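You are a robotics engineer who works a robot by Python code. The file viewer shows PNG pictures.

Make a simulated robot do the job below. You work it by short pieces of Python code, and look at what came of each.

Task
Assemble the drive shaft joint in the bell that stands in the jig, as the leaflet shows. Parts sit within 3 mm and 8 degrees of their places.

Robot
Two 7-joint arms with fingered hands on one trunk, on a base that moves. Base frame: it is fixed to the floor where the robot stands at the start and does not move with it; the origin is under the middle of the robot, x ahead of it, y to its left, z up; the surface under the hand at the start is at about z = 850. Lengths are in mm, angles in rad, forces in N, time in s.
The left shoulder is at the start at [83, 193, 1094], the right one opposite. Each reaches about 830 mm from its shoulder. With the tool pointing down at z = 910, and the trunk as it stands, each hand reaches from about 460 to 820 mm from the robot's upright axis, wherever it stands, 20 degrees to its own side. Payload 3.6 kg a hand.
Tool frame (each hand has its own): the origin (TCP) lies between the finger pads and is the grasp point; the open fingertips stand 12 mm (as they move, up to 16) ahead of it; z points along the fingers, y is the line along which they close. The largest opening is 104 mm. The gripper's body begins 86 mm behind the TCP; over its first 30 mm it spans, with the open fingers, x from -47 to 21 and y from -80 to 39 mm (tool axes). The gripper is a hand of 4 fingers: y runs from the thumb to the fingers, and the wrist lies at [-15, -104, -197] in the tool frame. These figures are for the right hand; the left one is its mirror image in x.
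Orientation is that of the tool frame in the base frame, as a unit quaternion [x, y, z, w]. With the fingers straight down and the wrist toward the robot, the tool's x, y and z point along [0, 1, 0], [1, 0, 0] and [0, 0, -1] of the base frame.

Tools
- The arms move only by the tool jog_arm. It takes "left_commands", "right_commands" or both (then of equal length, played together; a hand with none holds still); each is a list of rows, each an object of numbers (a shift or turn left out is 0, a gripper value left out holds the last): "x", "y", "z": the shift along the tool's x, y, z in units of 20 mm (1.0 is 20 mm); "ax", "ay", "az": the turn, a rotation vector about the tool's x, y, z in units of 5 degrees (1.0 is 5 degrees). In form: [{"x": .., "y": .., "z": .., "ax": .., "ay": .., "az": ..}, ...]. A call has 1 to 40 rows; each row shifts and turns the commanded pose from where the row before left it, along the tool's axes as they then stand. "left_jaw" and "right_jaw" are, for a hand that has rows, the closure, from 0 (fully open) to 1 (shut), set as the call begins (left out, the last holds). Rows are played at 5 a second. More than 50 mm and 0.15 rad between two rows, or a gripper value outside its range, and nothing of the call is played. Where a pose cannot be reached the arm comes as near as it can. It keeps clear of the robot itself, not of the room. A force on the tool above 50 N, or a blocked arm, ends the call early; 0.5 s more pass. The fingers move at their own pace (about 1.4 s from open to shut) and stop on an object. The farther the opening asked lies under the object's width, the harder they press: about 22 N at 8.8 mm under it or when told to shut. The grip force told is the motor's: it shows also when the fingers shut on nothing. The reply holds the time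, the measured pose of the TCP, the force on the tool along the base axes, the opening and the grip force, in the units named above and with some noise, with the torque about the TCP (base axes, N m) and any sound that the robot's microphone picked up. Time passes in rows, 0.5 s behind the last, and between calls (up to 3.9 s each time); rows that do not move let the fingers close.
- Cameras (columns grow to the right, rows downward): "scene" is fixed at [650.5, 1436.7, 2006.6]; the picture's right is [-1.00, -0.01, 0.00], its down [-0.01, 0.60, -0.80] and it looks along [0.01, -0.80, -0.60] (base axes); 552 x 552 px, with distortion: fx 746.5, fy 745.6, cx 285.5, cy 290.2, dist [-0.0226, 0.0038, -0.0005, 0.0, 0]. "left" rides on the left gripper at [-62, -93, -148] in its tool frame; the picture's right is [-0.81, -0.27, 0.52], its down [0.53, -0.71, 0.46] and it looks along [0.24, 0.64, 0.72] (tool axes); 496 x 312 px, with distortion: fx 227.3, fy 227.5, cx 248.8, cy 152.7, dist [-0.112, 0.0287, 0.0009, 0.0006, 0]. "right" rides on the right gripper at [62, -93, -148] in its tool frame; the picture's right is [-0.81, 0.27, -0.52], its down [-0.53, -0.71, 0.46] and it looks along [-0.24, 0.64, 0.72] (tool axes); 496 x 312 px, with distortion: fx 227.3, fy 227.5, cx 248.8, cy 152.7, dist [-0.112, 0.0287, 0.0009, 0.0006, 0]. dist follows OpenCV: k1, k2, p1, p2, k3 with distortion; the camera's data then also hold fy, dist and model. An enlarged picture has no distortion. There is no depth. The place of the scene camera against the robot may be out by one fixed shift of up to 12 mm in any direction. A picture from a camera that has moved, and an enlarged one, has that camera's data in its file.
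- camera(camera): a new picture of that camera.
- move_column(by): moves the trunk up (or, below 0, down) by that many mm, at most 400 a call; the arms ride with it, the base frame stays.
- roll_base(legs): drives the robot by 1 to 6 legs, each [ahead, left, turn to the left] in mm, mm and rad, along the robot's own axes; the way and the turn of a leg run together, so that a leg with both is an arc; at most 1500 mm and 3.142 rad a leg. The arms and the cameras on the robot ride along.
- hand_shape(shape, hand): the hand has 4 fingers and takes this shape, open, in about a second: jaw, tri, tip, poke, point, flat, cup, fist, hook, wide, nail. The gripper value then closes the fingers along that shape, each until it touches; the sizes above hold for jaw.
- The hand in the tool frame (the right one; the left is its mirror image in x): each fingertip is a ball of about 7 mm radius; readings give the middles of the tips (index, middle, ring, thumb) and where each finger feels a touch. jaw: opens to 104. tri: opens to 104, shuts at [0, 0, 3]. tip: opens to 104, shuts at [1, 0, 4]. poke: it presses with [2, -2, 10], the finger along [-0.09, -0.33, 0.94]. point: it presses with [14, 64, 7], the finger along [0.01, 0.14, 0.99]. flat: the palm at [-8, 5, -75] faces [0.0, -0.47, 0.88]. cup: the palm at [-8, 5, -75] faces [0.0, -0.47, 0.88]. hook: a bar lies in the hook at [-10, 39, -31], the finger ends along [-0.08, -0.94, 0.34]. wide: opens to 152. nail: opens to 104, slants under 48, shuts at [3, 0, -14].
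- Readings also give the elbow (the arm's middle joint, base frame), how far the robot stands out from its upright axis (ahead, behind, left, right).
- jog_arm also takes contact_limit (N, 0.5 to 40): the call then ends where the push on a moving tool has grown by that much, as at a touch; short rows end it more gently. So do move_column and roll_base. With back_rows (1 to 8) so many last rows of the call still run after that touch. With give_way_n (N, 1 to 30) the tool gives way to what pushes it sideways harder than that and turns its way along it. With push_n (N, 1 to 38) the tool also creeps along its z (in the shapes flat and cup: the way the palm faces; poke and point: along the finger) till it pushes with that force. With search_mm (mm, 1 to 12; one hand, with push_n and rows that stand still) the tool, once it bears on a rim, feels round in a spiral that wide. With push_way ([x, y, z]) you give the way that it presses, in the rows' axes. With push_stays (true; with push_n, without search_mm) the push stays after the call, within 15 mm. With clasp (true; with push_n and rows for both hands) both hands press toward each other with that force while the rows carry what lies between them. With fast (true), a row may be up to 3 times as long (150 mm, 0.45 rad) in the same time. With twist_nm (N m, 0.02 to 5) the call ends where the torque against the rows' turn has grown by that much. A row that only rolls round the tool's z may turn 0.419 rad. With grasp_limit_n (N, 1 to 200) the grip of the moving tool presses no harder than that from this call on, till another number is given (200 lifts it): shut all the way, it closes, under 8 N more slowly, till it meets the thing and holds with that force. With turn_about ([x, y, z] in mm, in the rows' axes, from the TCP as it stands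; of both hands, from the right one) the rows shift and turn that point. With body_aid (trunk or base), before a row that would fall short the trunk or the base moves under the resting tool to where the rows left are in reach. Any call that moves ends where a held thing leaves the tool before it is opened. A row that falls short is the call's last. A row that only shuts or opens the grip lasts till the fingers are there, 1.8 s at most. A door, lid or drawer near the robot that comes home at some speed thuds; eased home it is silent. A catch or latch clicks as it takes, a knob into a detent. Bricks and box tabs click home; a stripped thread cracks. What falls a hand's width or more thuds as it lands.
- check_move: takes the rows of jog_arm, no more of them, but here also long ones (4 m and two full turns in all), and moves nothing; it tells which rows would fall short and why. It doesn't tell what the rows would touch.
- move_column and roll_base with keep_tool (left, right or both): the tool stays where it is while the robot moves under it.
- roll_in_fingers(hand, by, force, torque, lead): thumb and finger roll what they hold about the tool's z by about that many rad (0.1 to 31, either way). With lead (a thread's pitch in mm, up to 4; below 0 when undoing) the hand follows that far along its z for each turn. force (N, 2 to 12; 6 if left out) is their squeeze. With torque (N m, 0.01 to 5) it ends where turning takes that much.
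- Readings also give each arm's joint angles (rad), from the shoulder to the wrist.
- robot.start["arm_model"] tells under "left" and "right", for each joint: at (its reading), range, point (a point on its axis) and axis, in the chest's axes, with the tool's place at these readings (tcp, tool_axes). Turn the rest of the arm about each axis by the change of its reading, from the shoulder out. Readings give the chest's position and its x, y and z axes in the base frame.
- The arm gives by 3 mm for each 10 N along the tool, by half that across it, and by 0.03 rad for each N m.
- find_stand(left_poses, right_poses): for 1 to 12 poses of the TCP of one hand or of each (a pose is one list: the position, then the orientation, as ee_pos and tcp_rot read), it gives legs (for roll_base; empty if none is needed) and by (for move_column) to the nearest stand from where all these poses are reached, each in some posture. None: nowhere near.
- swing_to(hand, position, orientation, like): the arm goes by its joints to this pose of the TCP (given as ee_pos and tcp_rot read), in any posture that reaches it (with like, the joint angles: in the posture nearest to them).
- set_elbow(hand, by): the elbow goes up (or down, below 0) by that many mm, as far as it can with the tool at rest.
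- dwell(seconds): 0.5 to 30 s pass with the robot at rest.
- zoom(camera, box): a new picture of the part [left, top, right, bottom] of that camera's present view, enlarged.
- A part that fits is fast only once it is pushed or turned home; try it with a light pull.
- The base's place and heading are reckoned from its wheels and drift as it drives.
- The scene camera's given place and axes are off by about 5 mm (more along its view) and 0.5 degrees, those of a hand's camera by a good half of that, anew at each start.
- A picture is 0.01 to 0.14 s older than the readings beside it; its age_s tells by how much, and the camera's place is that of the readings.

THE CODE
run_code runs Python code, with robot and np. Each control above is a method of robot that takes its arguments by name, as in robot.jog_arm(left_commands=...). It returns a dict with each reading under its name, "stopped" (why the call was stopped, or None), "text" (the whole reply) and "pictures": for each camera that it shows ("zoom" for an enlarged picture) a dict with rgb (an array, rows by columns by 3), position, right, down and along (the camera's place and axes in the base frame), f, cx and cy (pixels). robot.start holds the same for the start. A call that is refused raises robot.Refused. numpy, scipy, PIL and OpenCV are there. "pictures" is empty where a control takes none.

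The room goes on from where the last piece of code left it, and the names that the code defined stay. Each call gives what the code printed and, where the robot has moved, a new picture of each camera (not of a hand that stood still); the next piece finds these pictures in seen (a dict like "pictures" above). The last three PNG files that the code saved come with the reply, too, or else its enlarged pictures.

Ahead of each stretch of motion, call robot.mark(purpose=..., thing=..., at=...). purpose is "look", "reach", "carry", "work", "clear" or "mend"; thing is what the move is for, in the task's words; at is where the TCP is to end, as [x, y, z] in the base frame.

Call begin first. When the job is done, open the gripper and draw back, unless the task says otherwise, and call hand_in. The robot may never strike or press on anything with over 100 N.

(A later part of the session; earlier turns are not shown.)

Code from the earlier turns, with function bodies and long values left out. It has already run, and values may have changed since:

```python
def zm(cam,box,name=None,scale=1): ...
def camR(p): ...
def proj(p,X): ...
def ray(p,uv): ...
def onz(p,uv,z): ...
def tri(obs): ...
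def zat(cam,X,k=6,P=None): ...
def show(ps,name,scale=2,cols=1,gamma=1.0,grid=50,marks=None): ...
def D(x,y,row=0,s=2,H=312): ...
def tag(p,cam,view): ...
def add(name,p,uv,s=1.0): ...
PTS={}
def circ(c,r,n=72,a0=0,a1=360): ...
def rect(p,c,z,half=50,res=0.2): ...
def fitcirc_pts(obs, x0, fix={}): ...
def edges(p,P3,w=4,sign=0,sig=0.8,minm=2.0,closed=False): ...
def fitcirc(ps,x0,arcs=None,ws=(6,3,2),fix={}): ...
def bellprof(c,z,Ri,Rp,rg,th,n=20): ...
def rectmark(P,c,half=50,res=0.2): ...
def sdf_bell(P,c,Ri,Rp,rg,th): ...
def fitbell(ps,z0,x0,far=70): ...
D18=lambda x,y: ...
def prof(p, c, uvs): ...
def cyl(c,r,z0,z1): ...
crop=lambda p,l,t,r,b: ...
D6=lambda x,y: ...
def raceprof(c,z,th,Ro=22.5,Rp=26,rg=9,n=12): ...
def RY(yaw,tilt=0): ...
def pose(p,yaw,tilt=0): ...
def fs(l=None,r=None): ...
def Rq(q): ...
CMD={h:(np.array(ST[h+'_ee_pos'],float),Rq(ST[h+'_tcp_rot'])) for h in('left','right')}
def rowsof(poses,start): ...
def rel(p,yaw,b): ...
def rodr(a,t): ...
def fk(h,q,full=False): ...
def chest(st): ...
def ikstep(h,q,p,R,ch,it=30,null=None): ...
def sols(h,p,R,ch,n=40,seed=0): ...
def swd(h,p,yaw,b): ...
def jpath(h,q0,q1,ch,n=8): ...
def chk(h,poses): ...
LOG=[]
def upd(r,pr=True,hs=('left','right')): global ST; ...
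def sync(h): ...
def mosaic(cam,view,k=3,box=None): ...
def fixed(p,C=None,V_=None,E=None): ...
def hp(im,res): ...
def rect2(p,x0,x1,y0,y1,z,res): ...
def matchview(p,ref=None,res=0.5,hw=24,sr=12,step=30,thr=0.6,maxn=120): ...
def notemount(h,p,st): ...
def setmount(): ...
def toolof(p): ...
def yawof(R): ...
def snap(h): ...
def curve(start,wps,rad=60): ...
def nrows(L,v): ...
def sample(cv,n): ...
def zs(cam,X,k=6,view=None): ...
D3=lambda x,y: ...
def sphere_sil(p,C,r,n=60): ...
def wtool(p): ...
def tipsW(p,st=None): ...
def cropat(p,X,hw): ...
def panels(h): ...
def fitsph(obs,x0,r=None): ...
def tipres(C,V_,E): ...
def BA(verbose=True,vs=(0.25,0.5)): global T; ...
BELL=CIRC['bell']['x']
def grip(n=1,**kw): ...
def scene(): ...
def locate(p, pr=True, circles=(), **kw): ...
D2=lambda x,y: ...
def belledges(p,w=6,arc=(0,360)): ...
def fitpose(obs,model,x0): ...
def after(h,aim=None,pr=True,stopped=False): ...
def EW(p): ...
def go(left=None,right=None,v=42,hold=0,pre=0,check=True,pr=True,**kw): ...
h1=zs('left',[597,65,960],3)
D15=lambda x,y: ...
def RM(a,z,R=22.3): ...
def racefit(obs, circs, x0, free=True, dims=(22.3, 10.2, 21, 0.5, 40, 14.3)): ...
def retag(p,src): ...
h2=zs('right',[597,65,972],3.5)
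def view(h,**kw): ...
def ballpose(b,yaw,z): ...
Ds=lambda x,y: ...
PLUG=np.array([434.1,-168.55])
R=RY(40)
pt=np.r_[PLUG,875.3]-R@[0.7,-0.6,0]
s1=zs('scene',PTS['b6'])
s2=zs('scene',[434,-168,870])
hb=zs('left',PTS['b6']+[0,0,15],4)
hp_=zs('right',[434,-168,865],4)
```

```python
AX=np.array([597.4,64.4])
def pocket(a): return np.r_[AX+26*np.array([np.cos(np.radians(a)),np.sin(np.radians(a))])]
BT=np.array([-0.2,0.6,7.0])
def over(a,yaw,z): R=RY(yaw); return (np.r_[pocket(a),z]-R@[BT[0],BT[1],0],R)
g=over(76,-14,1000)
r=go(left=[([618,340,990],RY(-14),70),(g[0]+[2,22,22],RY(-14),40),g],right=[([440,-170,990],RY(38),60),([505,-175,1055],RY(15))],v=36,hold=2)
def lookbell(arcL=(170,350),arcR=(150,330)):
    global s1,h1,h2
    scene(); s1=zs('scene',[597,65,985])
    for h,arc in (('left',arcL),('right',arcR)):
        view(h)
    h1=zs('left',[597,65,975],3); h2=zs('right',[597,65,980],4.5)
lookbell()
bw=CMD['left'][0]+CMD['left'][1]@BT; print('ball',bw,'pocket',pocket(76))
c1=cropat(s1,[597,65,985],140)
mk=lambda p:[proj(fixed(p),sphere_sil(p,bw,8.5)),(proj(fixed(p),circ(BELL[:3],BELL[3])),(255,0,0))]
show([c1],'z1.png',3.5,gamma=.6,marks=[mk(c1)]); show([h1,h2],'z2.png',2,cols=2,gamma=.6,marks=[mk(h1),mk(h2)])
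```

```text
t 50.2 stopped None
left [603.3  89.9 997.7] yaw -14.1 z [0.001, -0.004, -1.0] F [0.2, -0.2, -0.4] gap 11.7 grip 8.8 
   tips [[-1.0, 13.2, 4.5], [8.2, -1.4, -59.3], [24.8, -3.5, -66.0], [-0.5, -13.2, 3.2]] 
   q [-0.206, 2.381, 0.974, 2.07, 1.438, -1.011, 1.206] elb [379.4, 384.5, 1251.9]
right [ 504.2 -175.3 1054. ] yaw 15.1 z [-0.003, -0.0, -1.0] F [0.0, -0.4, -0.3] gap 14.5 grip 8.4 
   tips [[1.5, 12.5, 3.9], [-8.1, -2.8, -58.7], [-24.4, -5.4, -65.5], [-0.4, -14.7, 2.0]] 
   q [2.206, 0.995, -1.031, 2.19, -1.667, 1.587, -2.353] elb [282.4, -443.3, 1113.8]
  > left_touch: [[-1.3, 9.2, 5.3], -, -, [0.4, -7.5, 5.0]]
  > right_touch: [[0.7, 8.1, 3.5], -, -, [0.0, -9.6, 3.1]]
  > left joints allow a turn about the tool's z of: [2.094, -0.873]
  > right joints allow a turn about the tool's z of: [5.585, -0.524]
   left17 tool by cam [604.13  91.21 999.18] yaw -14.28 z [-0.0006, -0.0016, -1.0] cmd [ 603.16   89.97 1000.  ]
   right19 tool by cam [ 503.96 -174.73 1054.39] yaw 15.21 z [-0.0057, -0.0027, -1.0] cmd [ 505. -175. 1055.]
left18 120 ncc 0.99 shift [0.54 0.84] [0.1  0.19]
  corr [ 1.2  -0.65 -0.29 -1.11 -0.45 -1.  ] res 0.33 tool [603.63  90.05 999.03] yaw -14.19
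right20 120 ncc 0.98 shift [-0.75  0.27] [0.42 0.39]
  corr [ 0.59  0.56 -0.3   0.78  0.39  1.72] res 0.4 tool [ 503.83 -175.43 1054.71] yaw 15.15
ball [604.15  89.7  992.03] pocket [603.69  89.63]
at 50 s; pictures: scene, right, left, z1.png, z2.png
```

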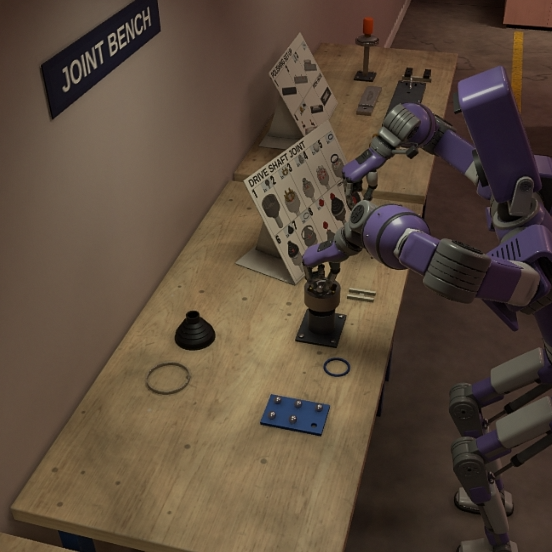

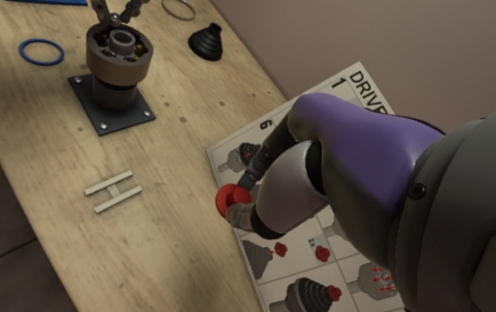

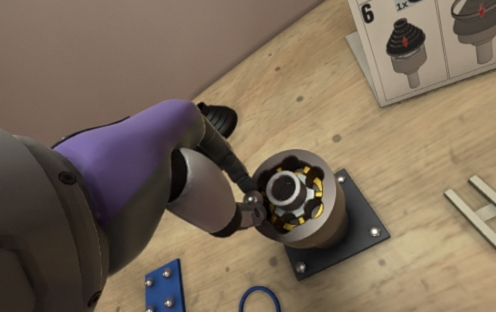

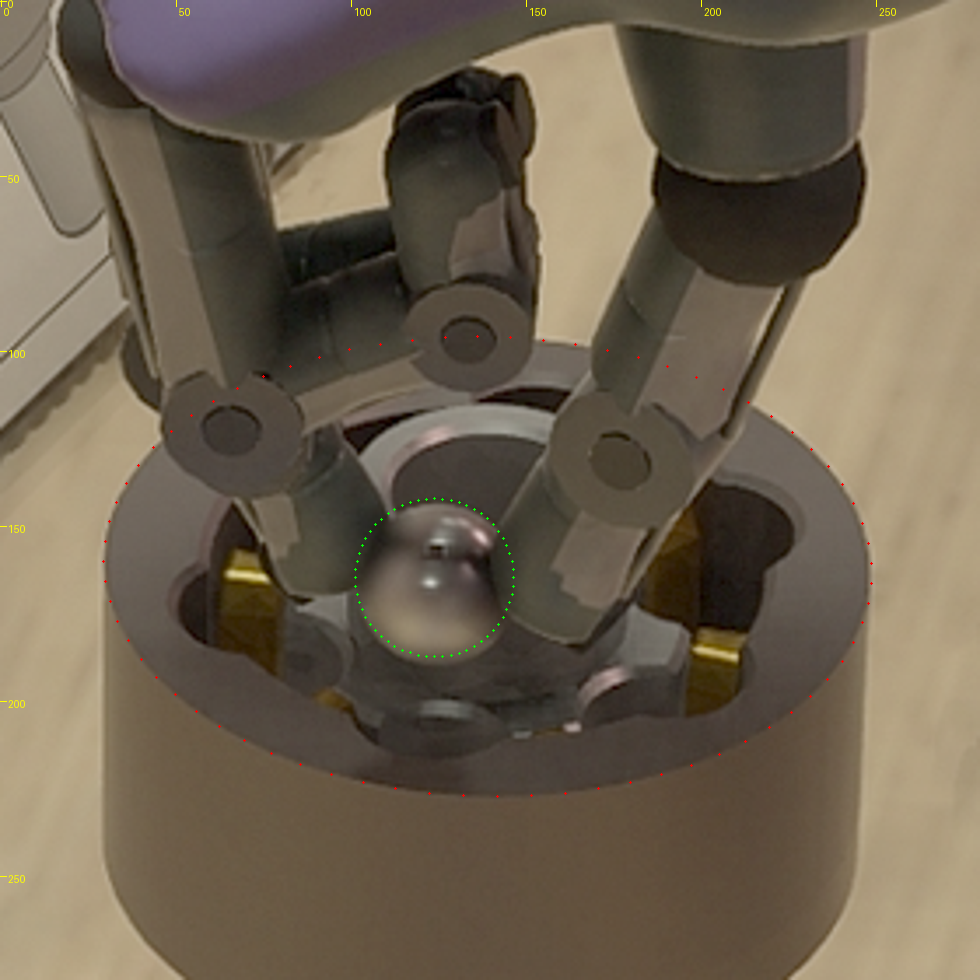

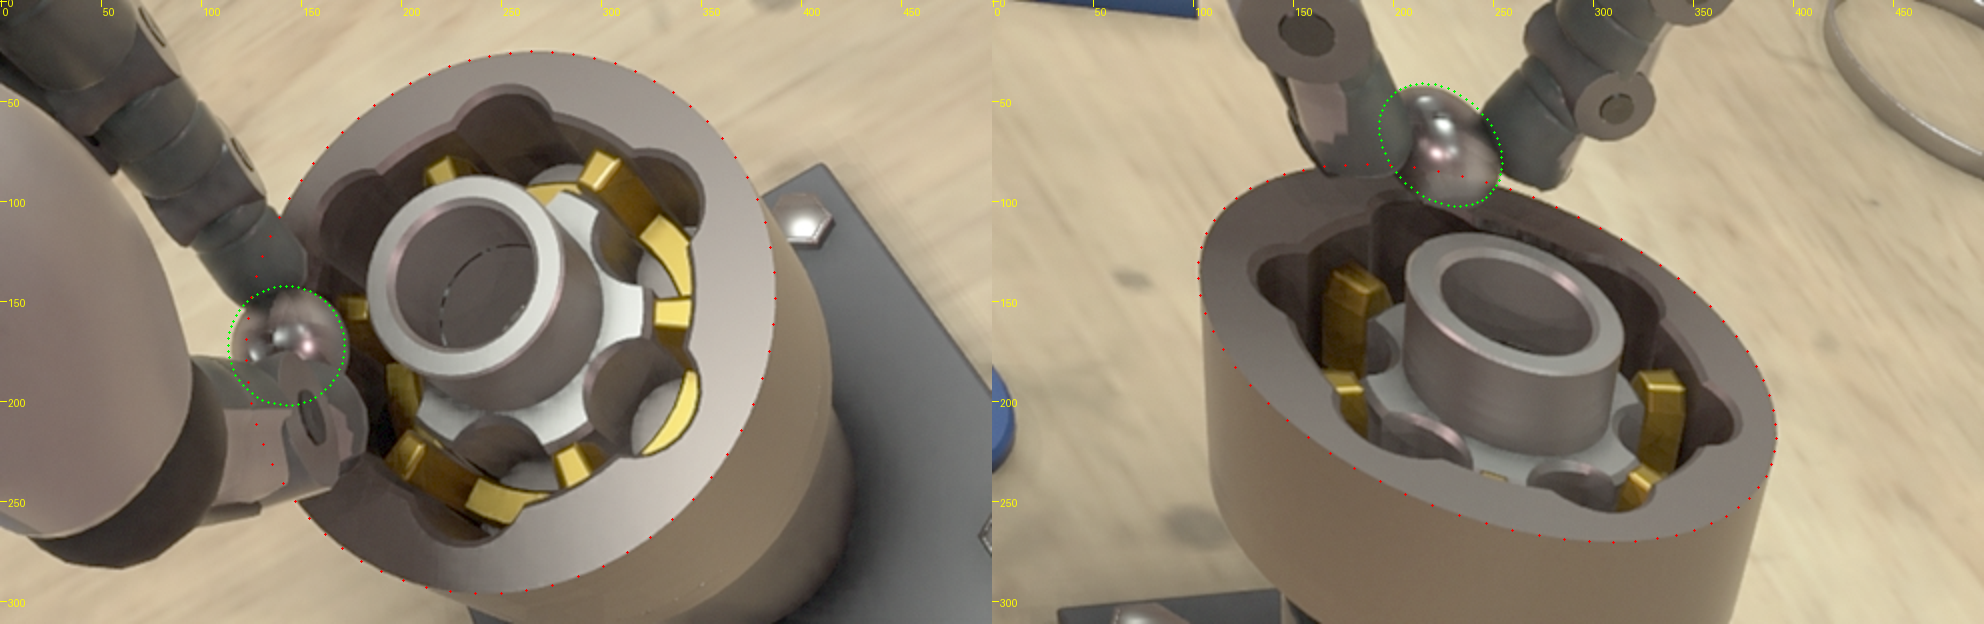

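```python
g=over(76,-14,989.0)
r=go(left=[g],v=8,hold=1,contact_limit=2.5)
view('left'); print('ball',CMD['left'][0]+CMD['left'][1]@BT,'pocket',pocket(76))
bw=CMD['left'][0]+CMD['left'][1]@BT
if np.linalg.norm(bw[:2]-pocket(76))<1.3:
    robot.mark(purpose='clear',thing='ball 1',at=[604,100,1020])
    r=go(left=[(CMD['left'][0]+[1,4,26],RY(-14))],v=22,pre=2,left_jaw=0.71)
lookbell()
c1=cropat(s1,[597,65,985],140)
bw=np.r_[pocket(76),945.25+5+8.5]
show([c1],'z1.png',3.5,gamma=.5,marks=[mk(c1)]); show([h1,h2],'z2.png',2,cols=2,gamma=.5,marks=[mk(h1),mk(h2)])
```

```text
t 51.4 stopped None
left [601.6  91.  990.1] yaw -14.2 z [0.001, -0.004, -1.0] F [0.4, 0.3, 0.5] gap 11.7 grip 8.5 
   tips [[-1.0, 13.2, 4.5], [8.2, -1.4, -59.3], [24.8, -3.5, -66.0], [-0.5, -13.2, 3.2]] 
   q [-0.22, 2.379, 0.96, 2.084, 1.408, -0.998, 1.23] elb [381.0, 386.8, 1249.5]
  > left_touch: [[-1.1, 9.0, 5.3], -, -, [0.5, -6.2, 5.2]]
  > right_touch: [[1.2, 8.5, 3.7], -, -, [0.6, -10.8, 2.8]]
  > left joints allow a turn about the tool's z of: [2.094, -0.873]
   left19 tool by cam [603.55  89.8  991.31] yaw -14.23 z [-0.0003, -0.0043, -1.0] cmd [603.16  89.97 989.  ]
left20 120 ncc 0.98 shift [ 2.53 -1.46] [0.8  0.41]
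  corr [ 1.18  1.02  1.17 -1.95 -1.05  1.26] res 0.35 tool [603.09  90.15 989.4 ] yaw -14.20
ball [603.62  89.79 982.4 ] pocket [603.69  89.63]
t 53.9 stopped None
left [ 601.1   93.  1015.7] yaw -13.6 z [0.002, 0.007, -1.0] F [0.2, 0.8, 1.1] gap 30.4 grip 0.1 
   tips [[-0.7, 21.2, 4.4], [8.0, -4.2, -47.8], [25.4, -6.9, -55.3], [-0.1, -23.5, 3.2]] 
   q [-0.175, 2.375, 0.995, 2.056, 1.491, -1.049, 1.171] elb [372.0, 385.1, 1255.1]
  > right_touch: [[1.2, 8.5, 4.4], -, -, [1.0, -10.4, 3.1]]
  > left joints allow a turn about the tool's z of: [2.094, -0.873]
   left21 tool by cam [ 601.61   93.87 1015.37] yaw -13.82 z [0.0006, 0.0053, -1.0] cmd [ 604.09   94.15 1015.4 ]
left22 120 ncc 0.99 shift [-0.47  0.  ] [0.08 0.22]
  corr [ 0.03 -1.07  0.06 -2.19 -0.58 -0.46] res 0.29 tool [ 602.01   93.45 1015.71] yaw -13.72
right21 120 ncc 0.98 shift [-0.81  0.3 ] [0.4  0.38]
  corr [ 0.61  0.62 -0.25  0.94  0.4   1.7 ] res 0.43 tool [ 503.83 -175.58 1054.49] yaw 15.21
at 54 s; pictures: scene, left, z1.png, z2.png
```

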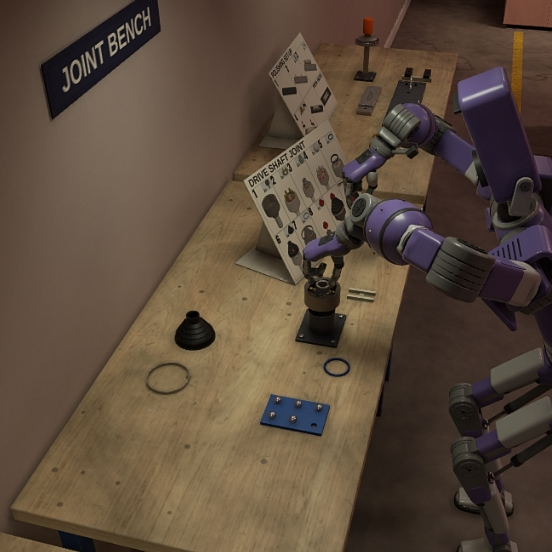

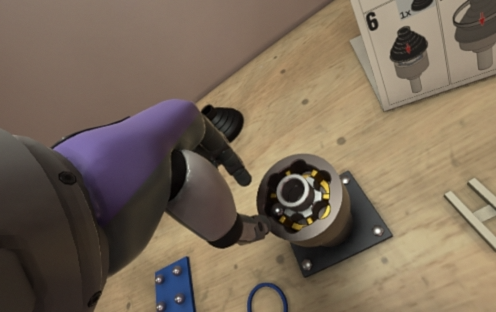

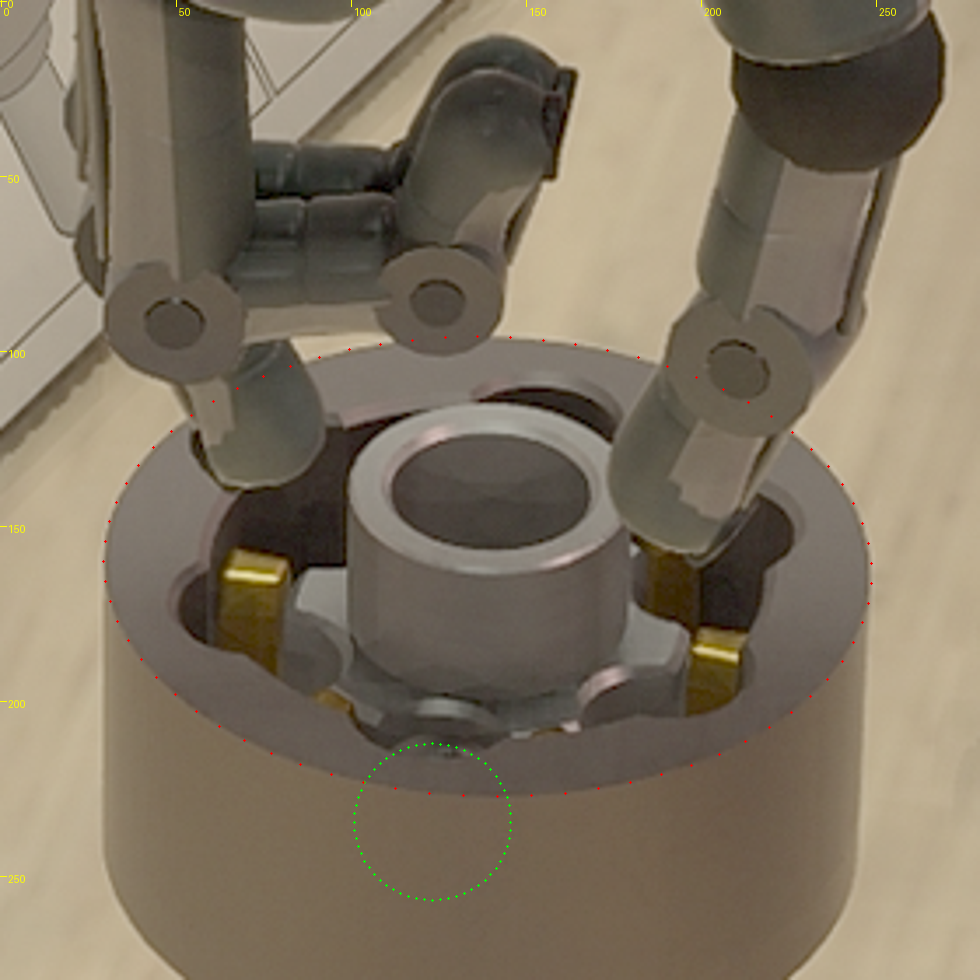

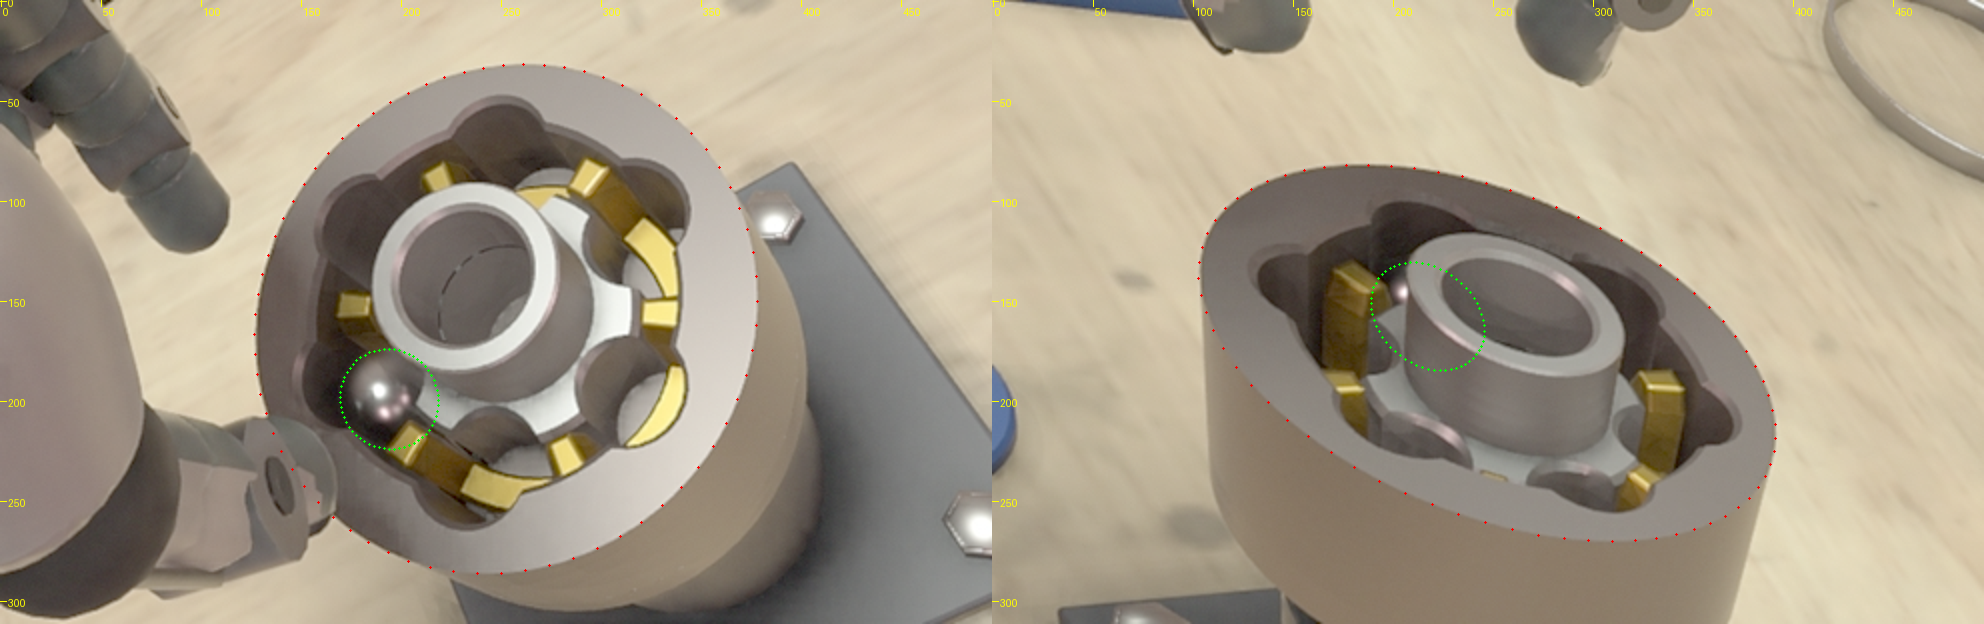

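```python
import io,contextlib
def quiet(f,*a,**k):
    with contextlib.redirect_stdout(io.StringIO()): return f(*a,**k)
def bp(b,yaw,z): R=RY(yaw); return (np.array([b[0],b[1],z])-R@[-0.2,0.0,0],R)
def brief(r,h='left'): print('  t',r['time_s'],'stop',r['stopped'],'F',r[h+'_ft_force'],'gap',r[h+'_finger_gap'],'grip',r[h+'_grasp_force'],[l for l in r['text'].split('\n') if l.startswith(h+'_touch')],'q',r[h+'_joint angles'])
def pick(n,k,yaw=-14):
    b=PTS[k]; global BT
    r=go(left=[bp(b,yaw,871.4)],v=12,hold=1,pr=False); brief(r); quiet(view,'left')
    e=CMD['left'][1].T@(b-CMD['left'][0]); print('ball in tool',e)
    if abs(e[0]+0.2)>1.3 or abs(e[1])>3.5 or e[2]>8.0:
        r=go(left=[bp(b,yaw,871.4)],v=12,hold=1,pr=False); brief(r); quiet(view,'left')
        e=CMD['left'][1].T@(b-CMD['left'][0]); print('ball in tool',e)
    r=upd(robot.jog_arm(left_commands=[{},{}],left_jaw=1.0,grasp_limit_n=8),False); brief(r); quiet(view,'left')
    e=CMD['left'][1].T@(b-CMD['left'][0]); print('gripped: ball in tool',e); BT=np.array([e[0]*.5-.2,0.6,e[2]+.3])
    return r
def toball(n,k,yaw=-14,release=False):
    b=PTS[k]; p=CMD['left'][0]; wp=[]
    if release: wp.append((p+[0,0,40],CMD['left'][1],22))
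    wp+=[([b[0]-3,b[1]-25,1000 ],RY(yaw),90),bp(b,yaw,886)]
    robot.mark(purpose='reach',thing='ball %d'%n,at=[float(b[0]),float(b[1]),871.4])
    r=go(left=wp,v=40,hold=1,pr=False,**(dict(pre=2,left_jaw=0.71) if release else {})); brief(r); quiet(view,'left'); print('hover',CMD['left'][0],'ball',b)
toball(2,'b3'); r=pick(2,'b3')
hb=zs('left',PTS['b3'],4); show([hb],'z1.png',2,gamma=.7,marks=[[proj(fixed(hb),np.vstack([sphere_sil(hb,PTS['b%d'%i],8.5) for i in range(1,6)]))]])
```

```text
t 56.3 stop None F [0.6, 0.3, -0.1] gap 30.4 grip 0.2 [] q [-0.183, 1.655, 0.689, 1.983, 1.328, -0.873, 0.452]
hover [611.84 336.12 884.42] ball [609.23 337.08 864.16]
  t 57.5 stop None F [-0.5, -0.1, -0.5] gap 30.4 grip 0.1 [] q [-0.197, 1.637, 0.672, 1.991, 1.3, -0.85, 0.456]
ball in tool [-1.1   1.3   8.25]
  t 57.9 stop None F [-0.4, 0.6, -0.8] gap 30.4 grip 0.1 [] q [-0.201, 1.653, 0.668, 1.986, 1.304, -0.85, 0.475]
ball in tool [-0.36  0.17  7.16]
  t 59.8 stop None F [1.1, 0.1, 0.9] gap 11.7 grip 7.8 ['left_touch: [[-0.6, 9.0, 4.7], -, -, [0.4, -8.3, 5.3]]'] q [-0.201, 1.653, 0.668, 1.986, 1.304, -0.85, 0.473]
gripped: ball in tool [-0.34 -0.1   7.44]
at 60 s; pictures: scene, left, z1.png
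```

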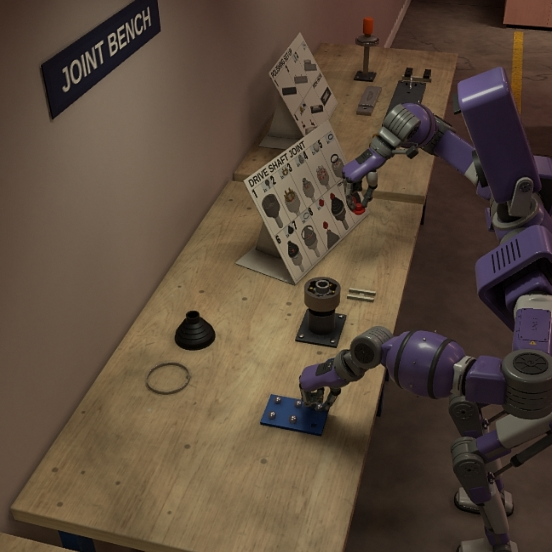

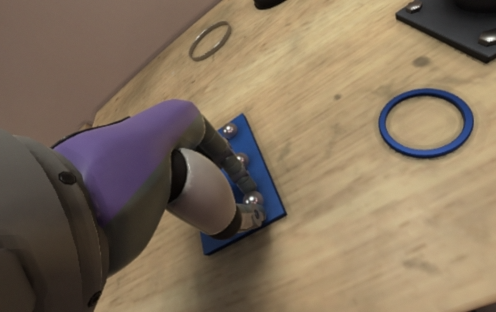

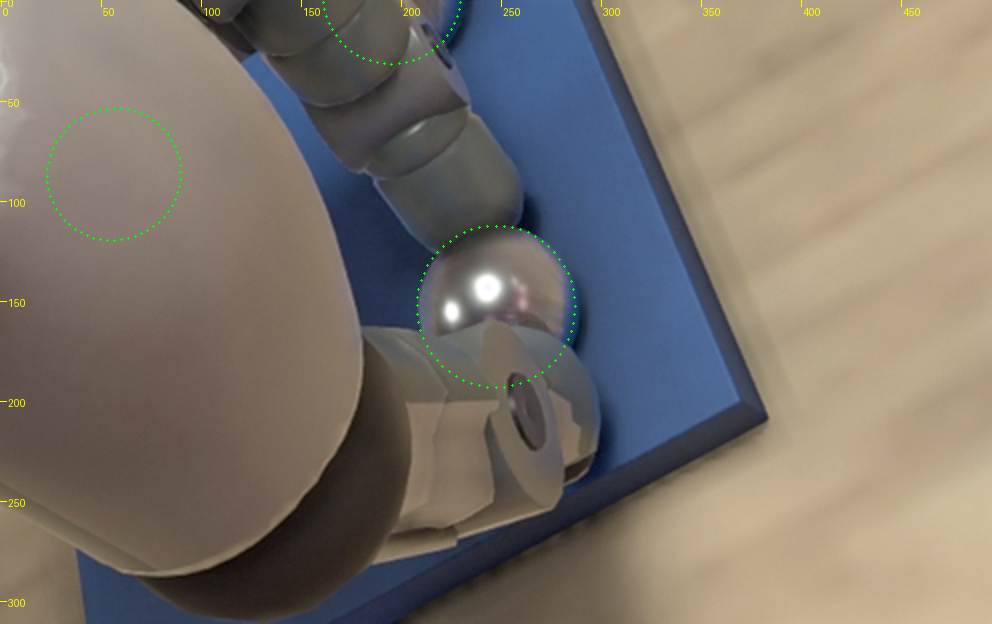

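```python
def place(n,a,yaw,zr=989.2):
    p=CMD['left'][0]; g=over(a,yaw,1000); y0=yawof(CMD['left'][1])
    robot.mark(purpose='carry',thing='ball %d'%n,at=[float(g[0][0]),float(g[0][1]),zr])
    d=g[0][:2]-p[:2]; d/=np.linalg.norm(d)
    r=go(left=[(np.r_[p[:2]+d*30,1005],RY(y0+.15*(yaw-y0)),75),(np.r_[g[0][:2]-d*6,1026],RY(yaw),24),g],v=38,hold=3,pr=False); brief(r)
    if r['stopped']: return False
    quiet(view,'left'); bw=CMD['left'][0]+CMD['left'][1]@BT; print('hover: ball',bw,'pocket',pocket(a))
    if np.linalg.norm(bw[:2]-pocket(a))>4 or r['left_finger_gap']<9: return False
    r=go(left=[over(a,yaw,zr)],v=8,hold=1,contact_limit=2.5,pr=False); brief(r)
    quiet(view,'left'); bw=CMD['left'][0]+CMD['left'][1]@BT; print('low: ball',bw,'off',bw[:2]-pocket(a))
    return np.linalg.norm(bw[:2]-pocket(a))<1.3 and not r['stopped']
def showbell(balls=(),held=False,g=.55):
    global s1,h1,h2
    scene(); s1=zs('scene',[597,65,985]); quiet(view,'right'); h2=zs('right',[597,65,975],4.5); c1=cropat(s1,[597,65,985],140)
    B=[np.r_[pocket(a),958.7] for a in balls]+([CMD['left'][0]+CMD['left'][1]@BT] if held else [])
    m=lambda p:[proj(fixed(p),sphere_sil(p,b,8.5,30)) for b in B]
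    ps=[h2]
    if held: h1=zs('left',[597,65,975],3); ps=[h1,h2]
    show([c1],'z1.png',2.5,gamma=g,marks=[m(c1)]); show(ps,'z2.png',2,cols=len(ps),gamma=g,marks=[m(p) for p in ps])
ok=place(2,256,-14); print(ok); showbell([76],True)
```

```text
t 63.9 stop stopped in row 16 (left hand): the held thing left the tool; the commanded pose is now the measured one F [-0.6, -0.2, 0.4] gap 0.3 grip 5.0 [] q [-0.325, 2.491, 1.152, 2.056, 1.405, -1.138, 1.33]
False
at 64 s; pictures: scene, left, z1.png, z2.png
```

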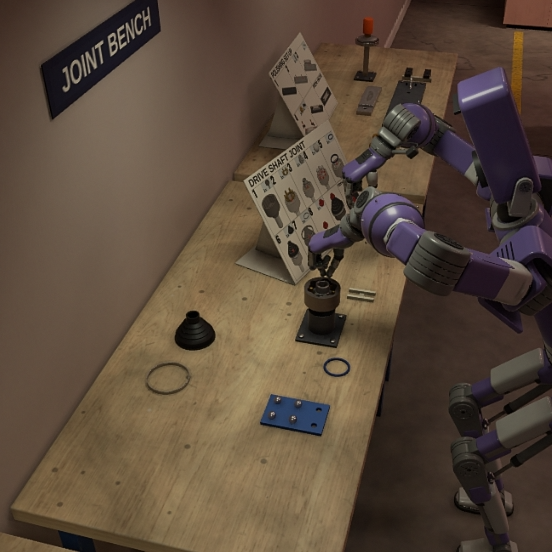

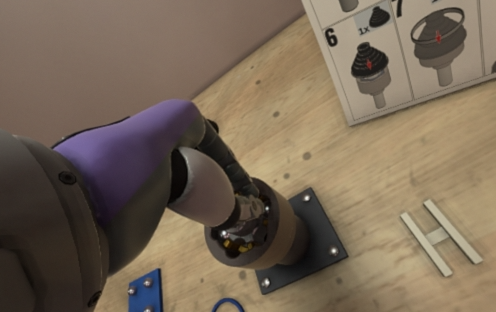

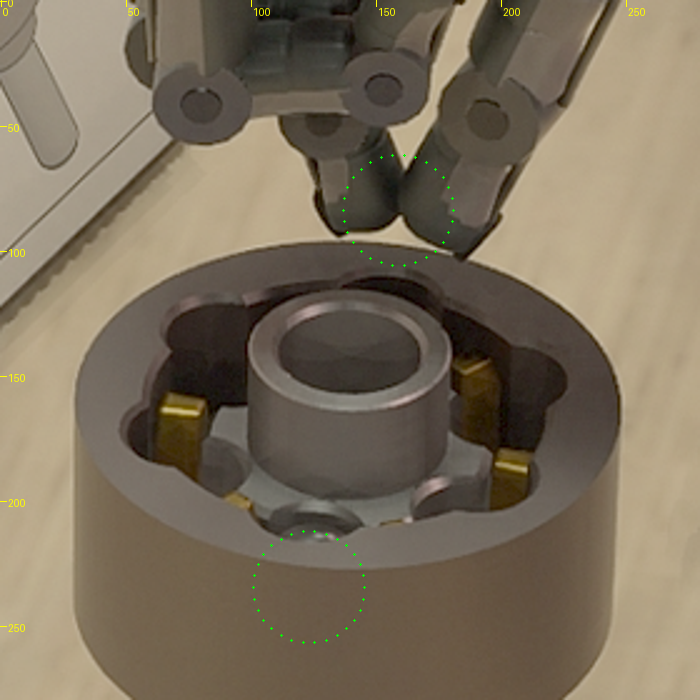

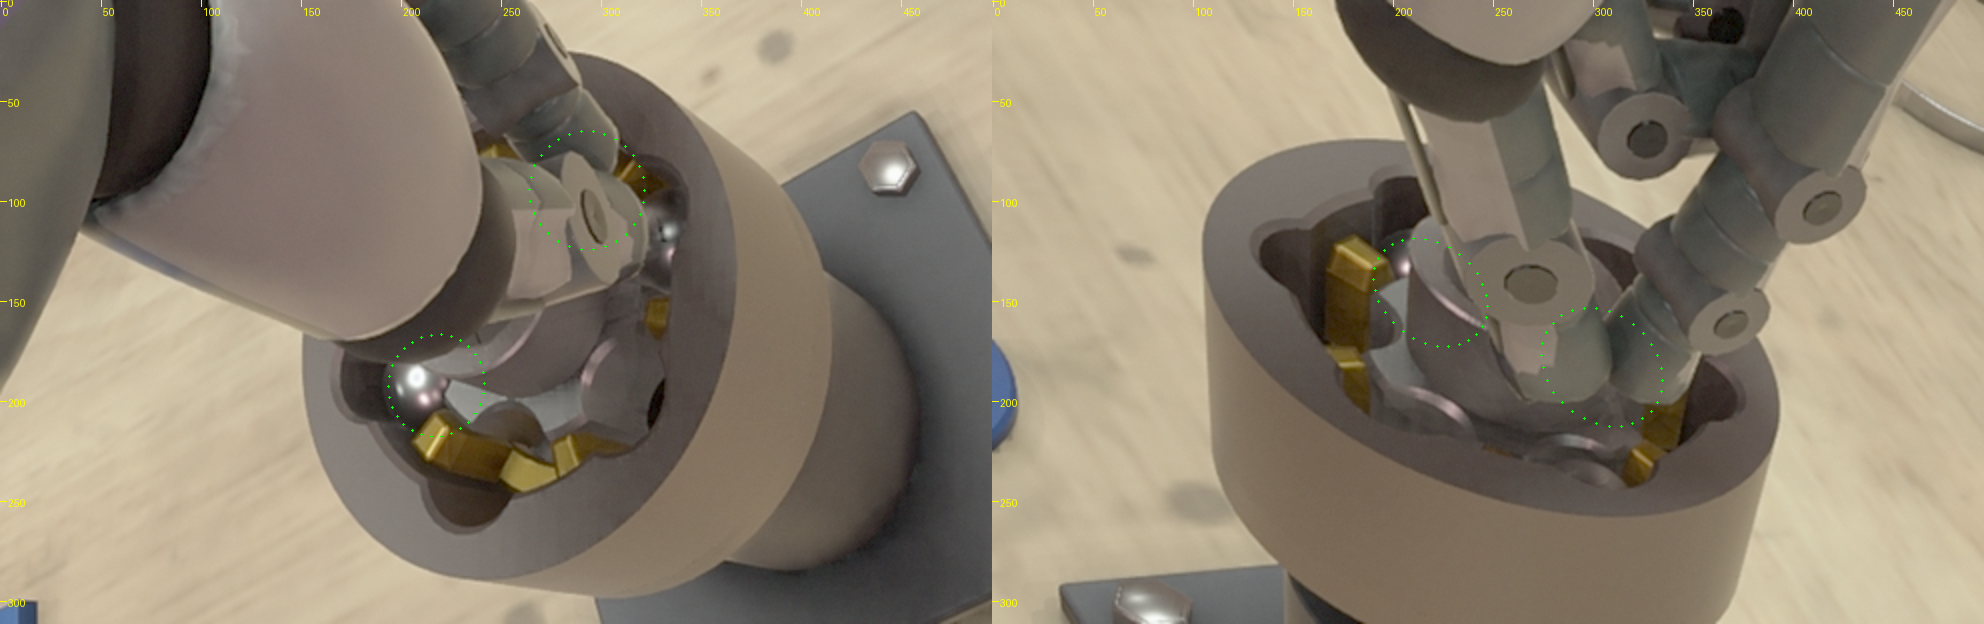

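```python
print(LOG[-1]['text'])
quiet(view,'left'); print(CMD['left'][0])
hb=zs('left',np.r_[pocket(256),958.7],6)
show([hb],'z1.png',3,gamma=.45,marks=[[proj(fixed(hb),sphere_sil(hb,np.r_[pocket(256),958.7],8.5,60))]])
```

```text
time_s: 63.9
left_ee_pos: [588.3, 38.7, 999.9]
left_tcp_rot: [0.788, 0.615, 0.001, -0.002]
left_ft_force: [-0.6, -0.2, 0.4]
left_mean force: [-0.01, 0.18, -0.17]
left_torque: [-0.01, -0.02, 0.02]
left_finger_gap: 0.3
left_grasp_force: 5.0
left_shape: tip
left_fingertips: [[-1.2, 5.5, 5.1], [8.8, -3.1, -46.8], [25.2, -6.5, -54.1], [-0.8, -6.8, 2.8]]
left_joint angles: [-0.325, 2.491, 1.152, 2.056, 1.405, -1.138, 1.33]
left_elbow: [407.9, 352.6, 1241.8]
right_ee_pos: [504.2, -175.4, 1053.8]
right_tcp_rot: [0.608, 0.794, -0.001, -0.001]
right_ft_force: [0.2, 0.6, 0.0]
right_mean force: [-0.24, 0.13, 0.1]
right_torque: [0.01, -0.02, -0.02]
right_finger_gap: 15.1
right_grasp_force: 8.5
right_shape: tip
right_fingertips: [[0.5, 11.7, 3.7], [-7.8, -1.6, -59.3], [-25.0, -3.4, -65.2], [-0.2, -15.8, 1.6]]
right_touch: [[0.4, 7.7, 3.7], -, -, [0.5, -9.9, 3.1]]
right_joint angles: [2.211, 0.993, -1.028, 2.187, -1.663, 1.59, -2.353]
right_elbow: [284.9, -442.9, 1115.6]
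left joints allow a turn about the tool's z of: [1.745, -0.349]
trunk travel left (down, up): [-320.0, 216.0]
robot x, y, heading: [67.4, 31.5, -0.119]
stands out: [561.0, 280.0, 432.0, 512.0]
chest position: [133.4, 20.9, 1099.9]
chest axes: [[0.8301, -0.1024, -0.5481], [0.1224, 0.9925, 0.0], [0.544, -0.0671, 0.8364]]
stopped in row 16 (left hand): the held thing left the tool; the commanded pose is now the measured one
[589.68  39.29 999.7 ]
at 64 s; pictures: z1.png
```

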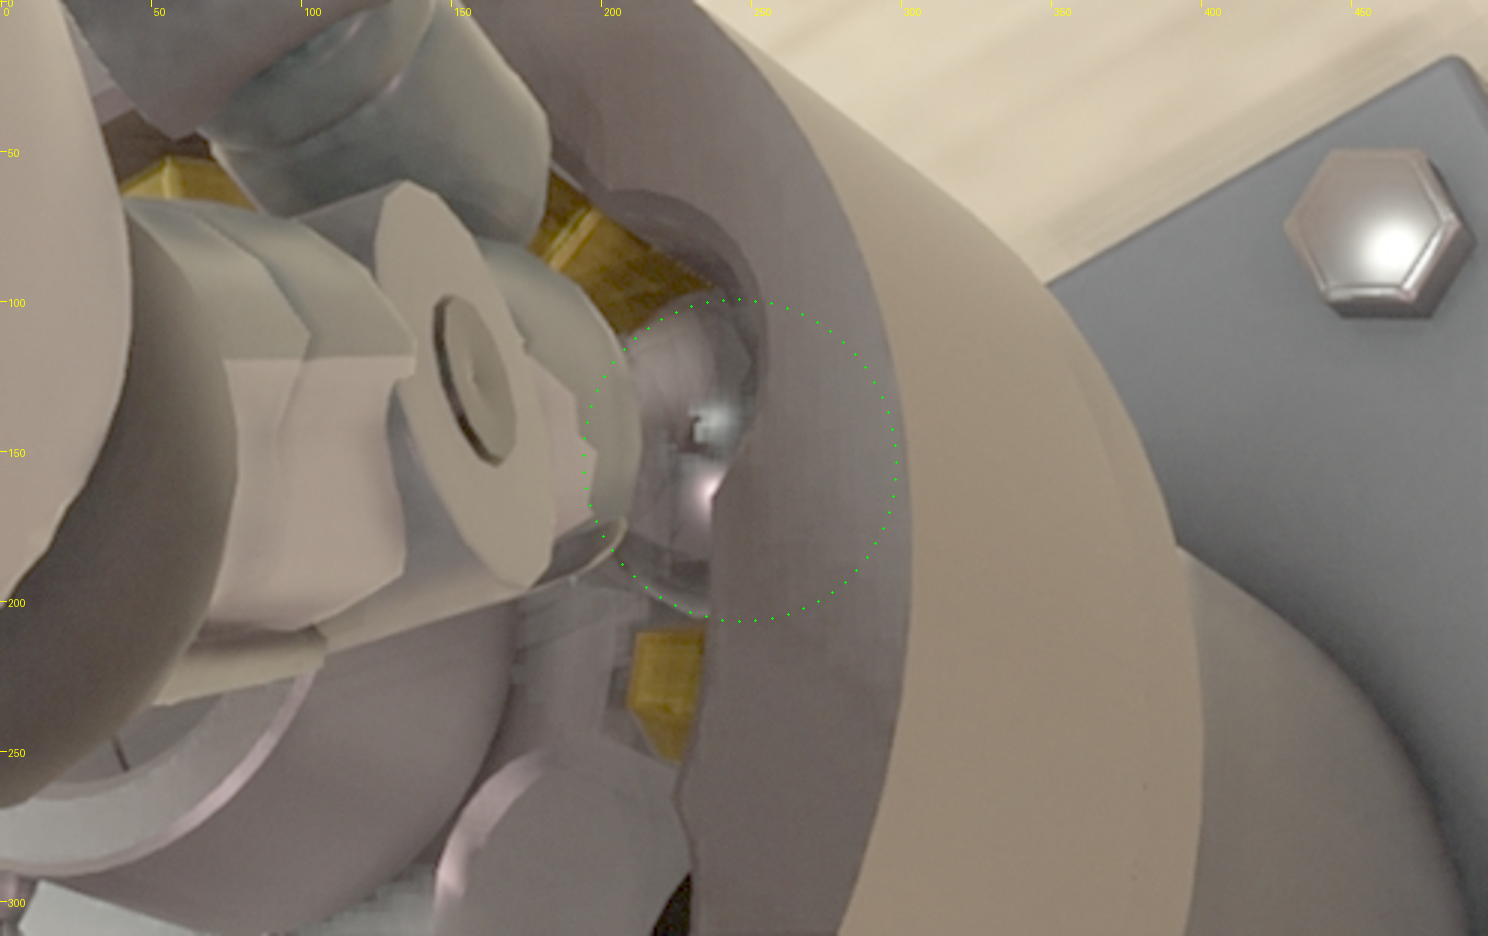

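```python
b=PTS['b5']
robot.mark(purpose='reach',thing='ball 3',at=[float(b[0]),float(b[1]),856])
r=upd(robot.hand_shape(shape='nail',hand='left'),hs=['left'])
p=CMD['left'][0]
r=go(left=[(p+[3,10,30],RY(-12),20),([b[0]-8,b[1]-40,1010],RY(25),90),bp(b,31,892)],v=40,hold=3,left_jaw=0.72)
view('left'); scene(); s1=zs('scene',b+[0,0,25]); hb=zs('left',b+[0,0,25],3)
tw=tipsW(hb); m=lambda p:[(proj(fixed(p),np.vstack([sphere_sil(p,tw[0],6.8),sphere_sil(p,tw[1],8.2)])),(255,0,0))]
show([s1],'z1.png',2,gamma=.6,marks=[m(s1)]); show([hb],'z2.png',2.5,gamma=.7,marks=[m(hb)])
```

```text
t 64.8 stopped None
left [588.3  38.7 999.9] yaw -14.1 z [-0.001, 0.004, -1.0] F [-0.2, 0.1, 0.0] gap 100.2 grip 0.1 
   tips [[-0.4, 57.1, 4.1], [8.8, -3.1, -46.8], [25.2, -6.5, -54.1], [0.1, -56.9, 2.3]] 
   q [-0.325, 2.491, 1.152, 2.056, 1.405, -1.138, 1.33] elb [407.9, 352.6, 1241.8]
  > right_touch: [[0.1, 7.6, 3.4], -, -, [0.1, -9.5, 2.9]]
t 68.1 stopped None
left [661.5 368.1 890.8] yaw 31.0 z [0.0, 0.0, -1.0] F [-0.1, 0.4, 0.1] gap 29.1 grip 0.0 
   tips [[-2.1, 22.3, -13.8], [8.8, -3.1, -46.8], [25.2, -6.5, -54.1], [-1.6, -21.9, -14.7]] 
   q [-0.41, 1.923, 0.846, 1.847, 1.058, -1.182, 1.408] elb [327.0, 480.3, 1145.5]
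  > right_touch: [[0.6, 8.1, 4.0], -, -, [-0.5, -10.6, 3.6]]
  > left joints allow a turn about the tool's z of: [2.618, -2.094]
   left32 tool by cam [662.98 368.99 890.19] yaw 30.92 z [-0.0002, -0.0019, -1.0] cmd [663.71 369.89 892.  ]
left33 120 ncc 0.98 shift [-0.43 -0.99] [0.43 0.51]
  corr [-0.4  -0.19 -1.09 -0.41 -2.8   1.78] res 0.43 tool [662.44 369.2  891.54] yaw 30.93
at 68 s; pictures: scene, left, z1.png, z2.png
```

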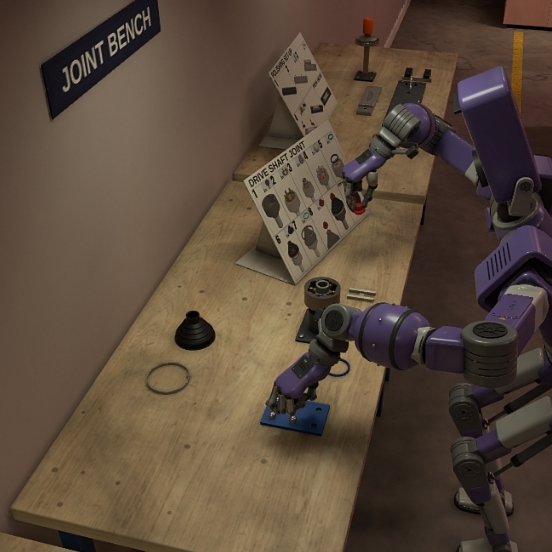

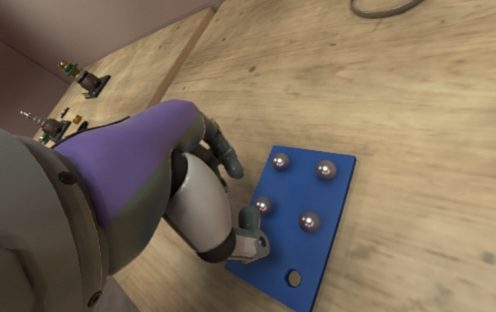

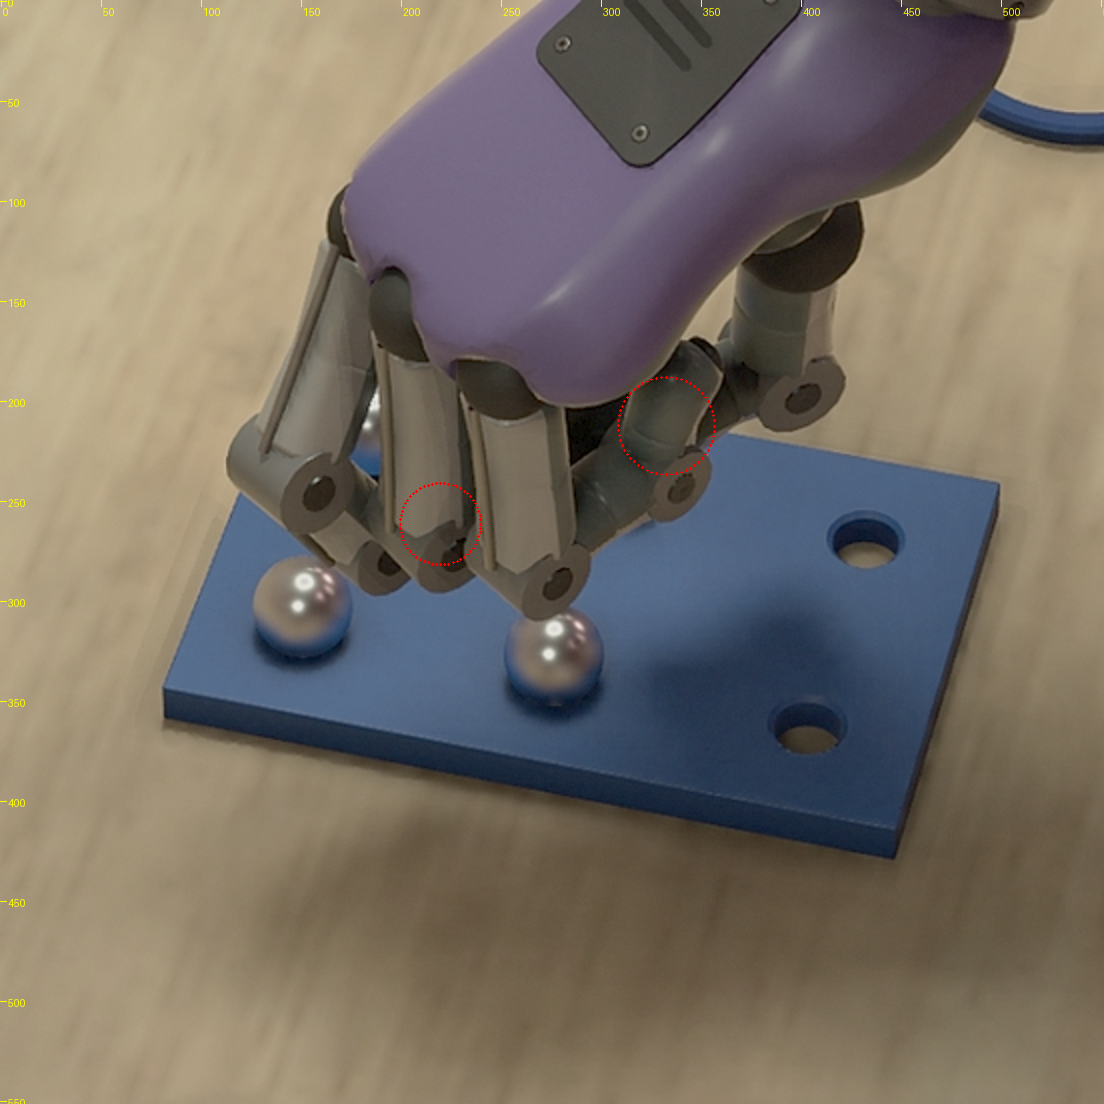

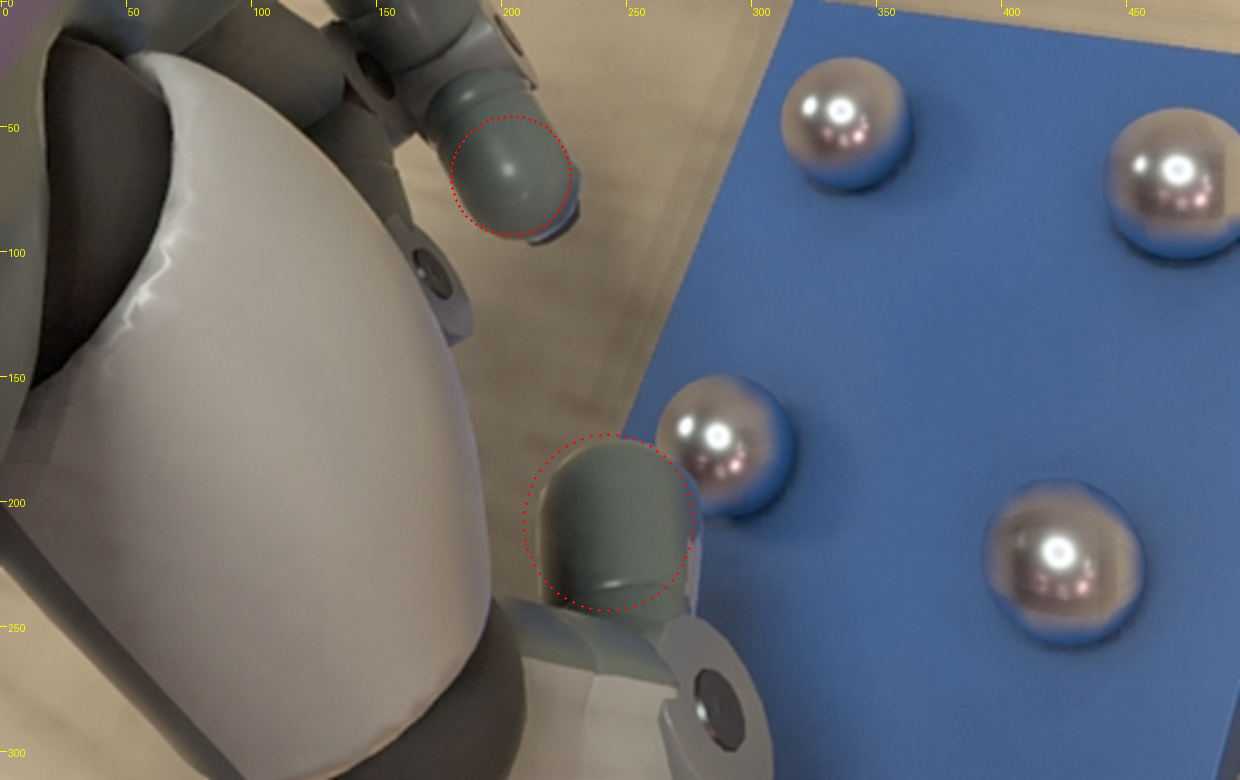

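```python
NP=np.array([-2.3,0.3,0])
def bpn(b,yaw,z): R=RY(yaw); return (np.array([b[0],b[1],z])-R@NP,R)
r=go(left=[bpn(b,31,875)+(8,),bpn(b,31,853.6)],v=14,hold=2,contact_limit=2.5)
view('left'); print('ball in tool',CMD['left'][1].T@(b-CMD['left'][0]))
scene(); s1=zs('scene',b+[0,0,10]); hb=zs('left',b,4)
show([s1],'z1.png',1.5,gamma=.6); show([hb],'z2.png',2.5,gamma=.7)
```

```text
t 70.4 stopped None
left [662.2 372.4 853.4] yaw 31.0 z [0.0, 0.0, -1.0] F [-0.7, 1.2, 0.6] gap 29.1 grip 0.2 
   tips [[-2.1, 22.3, -13.8], [8.8, -3.1, -46.8], [25.2, -6.5, -54.1], [-1.6, -21.9, -14.7]] 
   q [-0.483, 1.936, 0.808, 1.834, 0.99, -1.105, 1.477] elb [332.2, 477.6, 1137.2]
  > right_touch: [[-0.6, 8.4, 2.8], -, -, [0.9, -9.6, 3.3]]
  > left joints allow a turn about the tool's z of: [2.443, -2.094]
   left34 tool by cam [663.38 372.32 854.35] yaw 30.95 z [-0.0006, 0.0008, -1.0] cmd [662.37 371.54 853.6 ]
left35 85 ncc 0.94 shift [0.98 0.71] [0.17 0.63]
  corr [ 0.55  0.61 -0.94 -0.94 -0.85  0.21] res 0.57 tool [662.35 371.54 854.49] yaw 30.99
ball in tool [-2.3   0.32 -9.69]
at 70 s; pictures: scene, left, z1.png, z2.png
```

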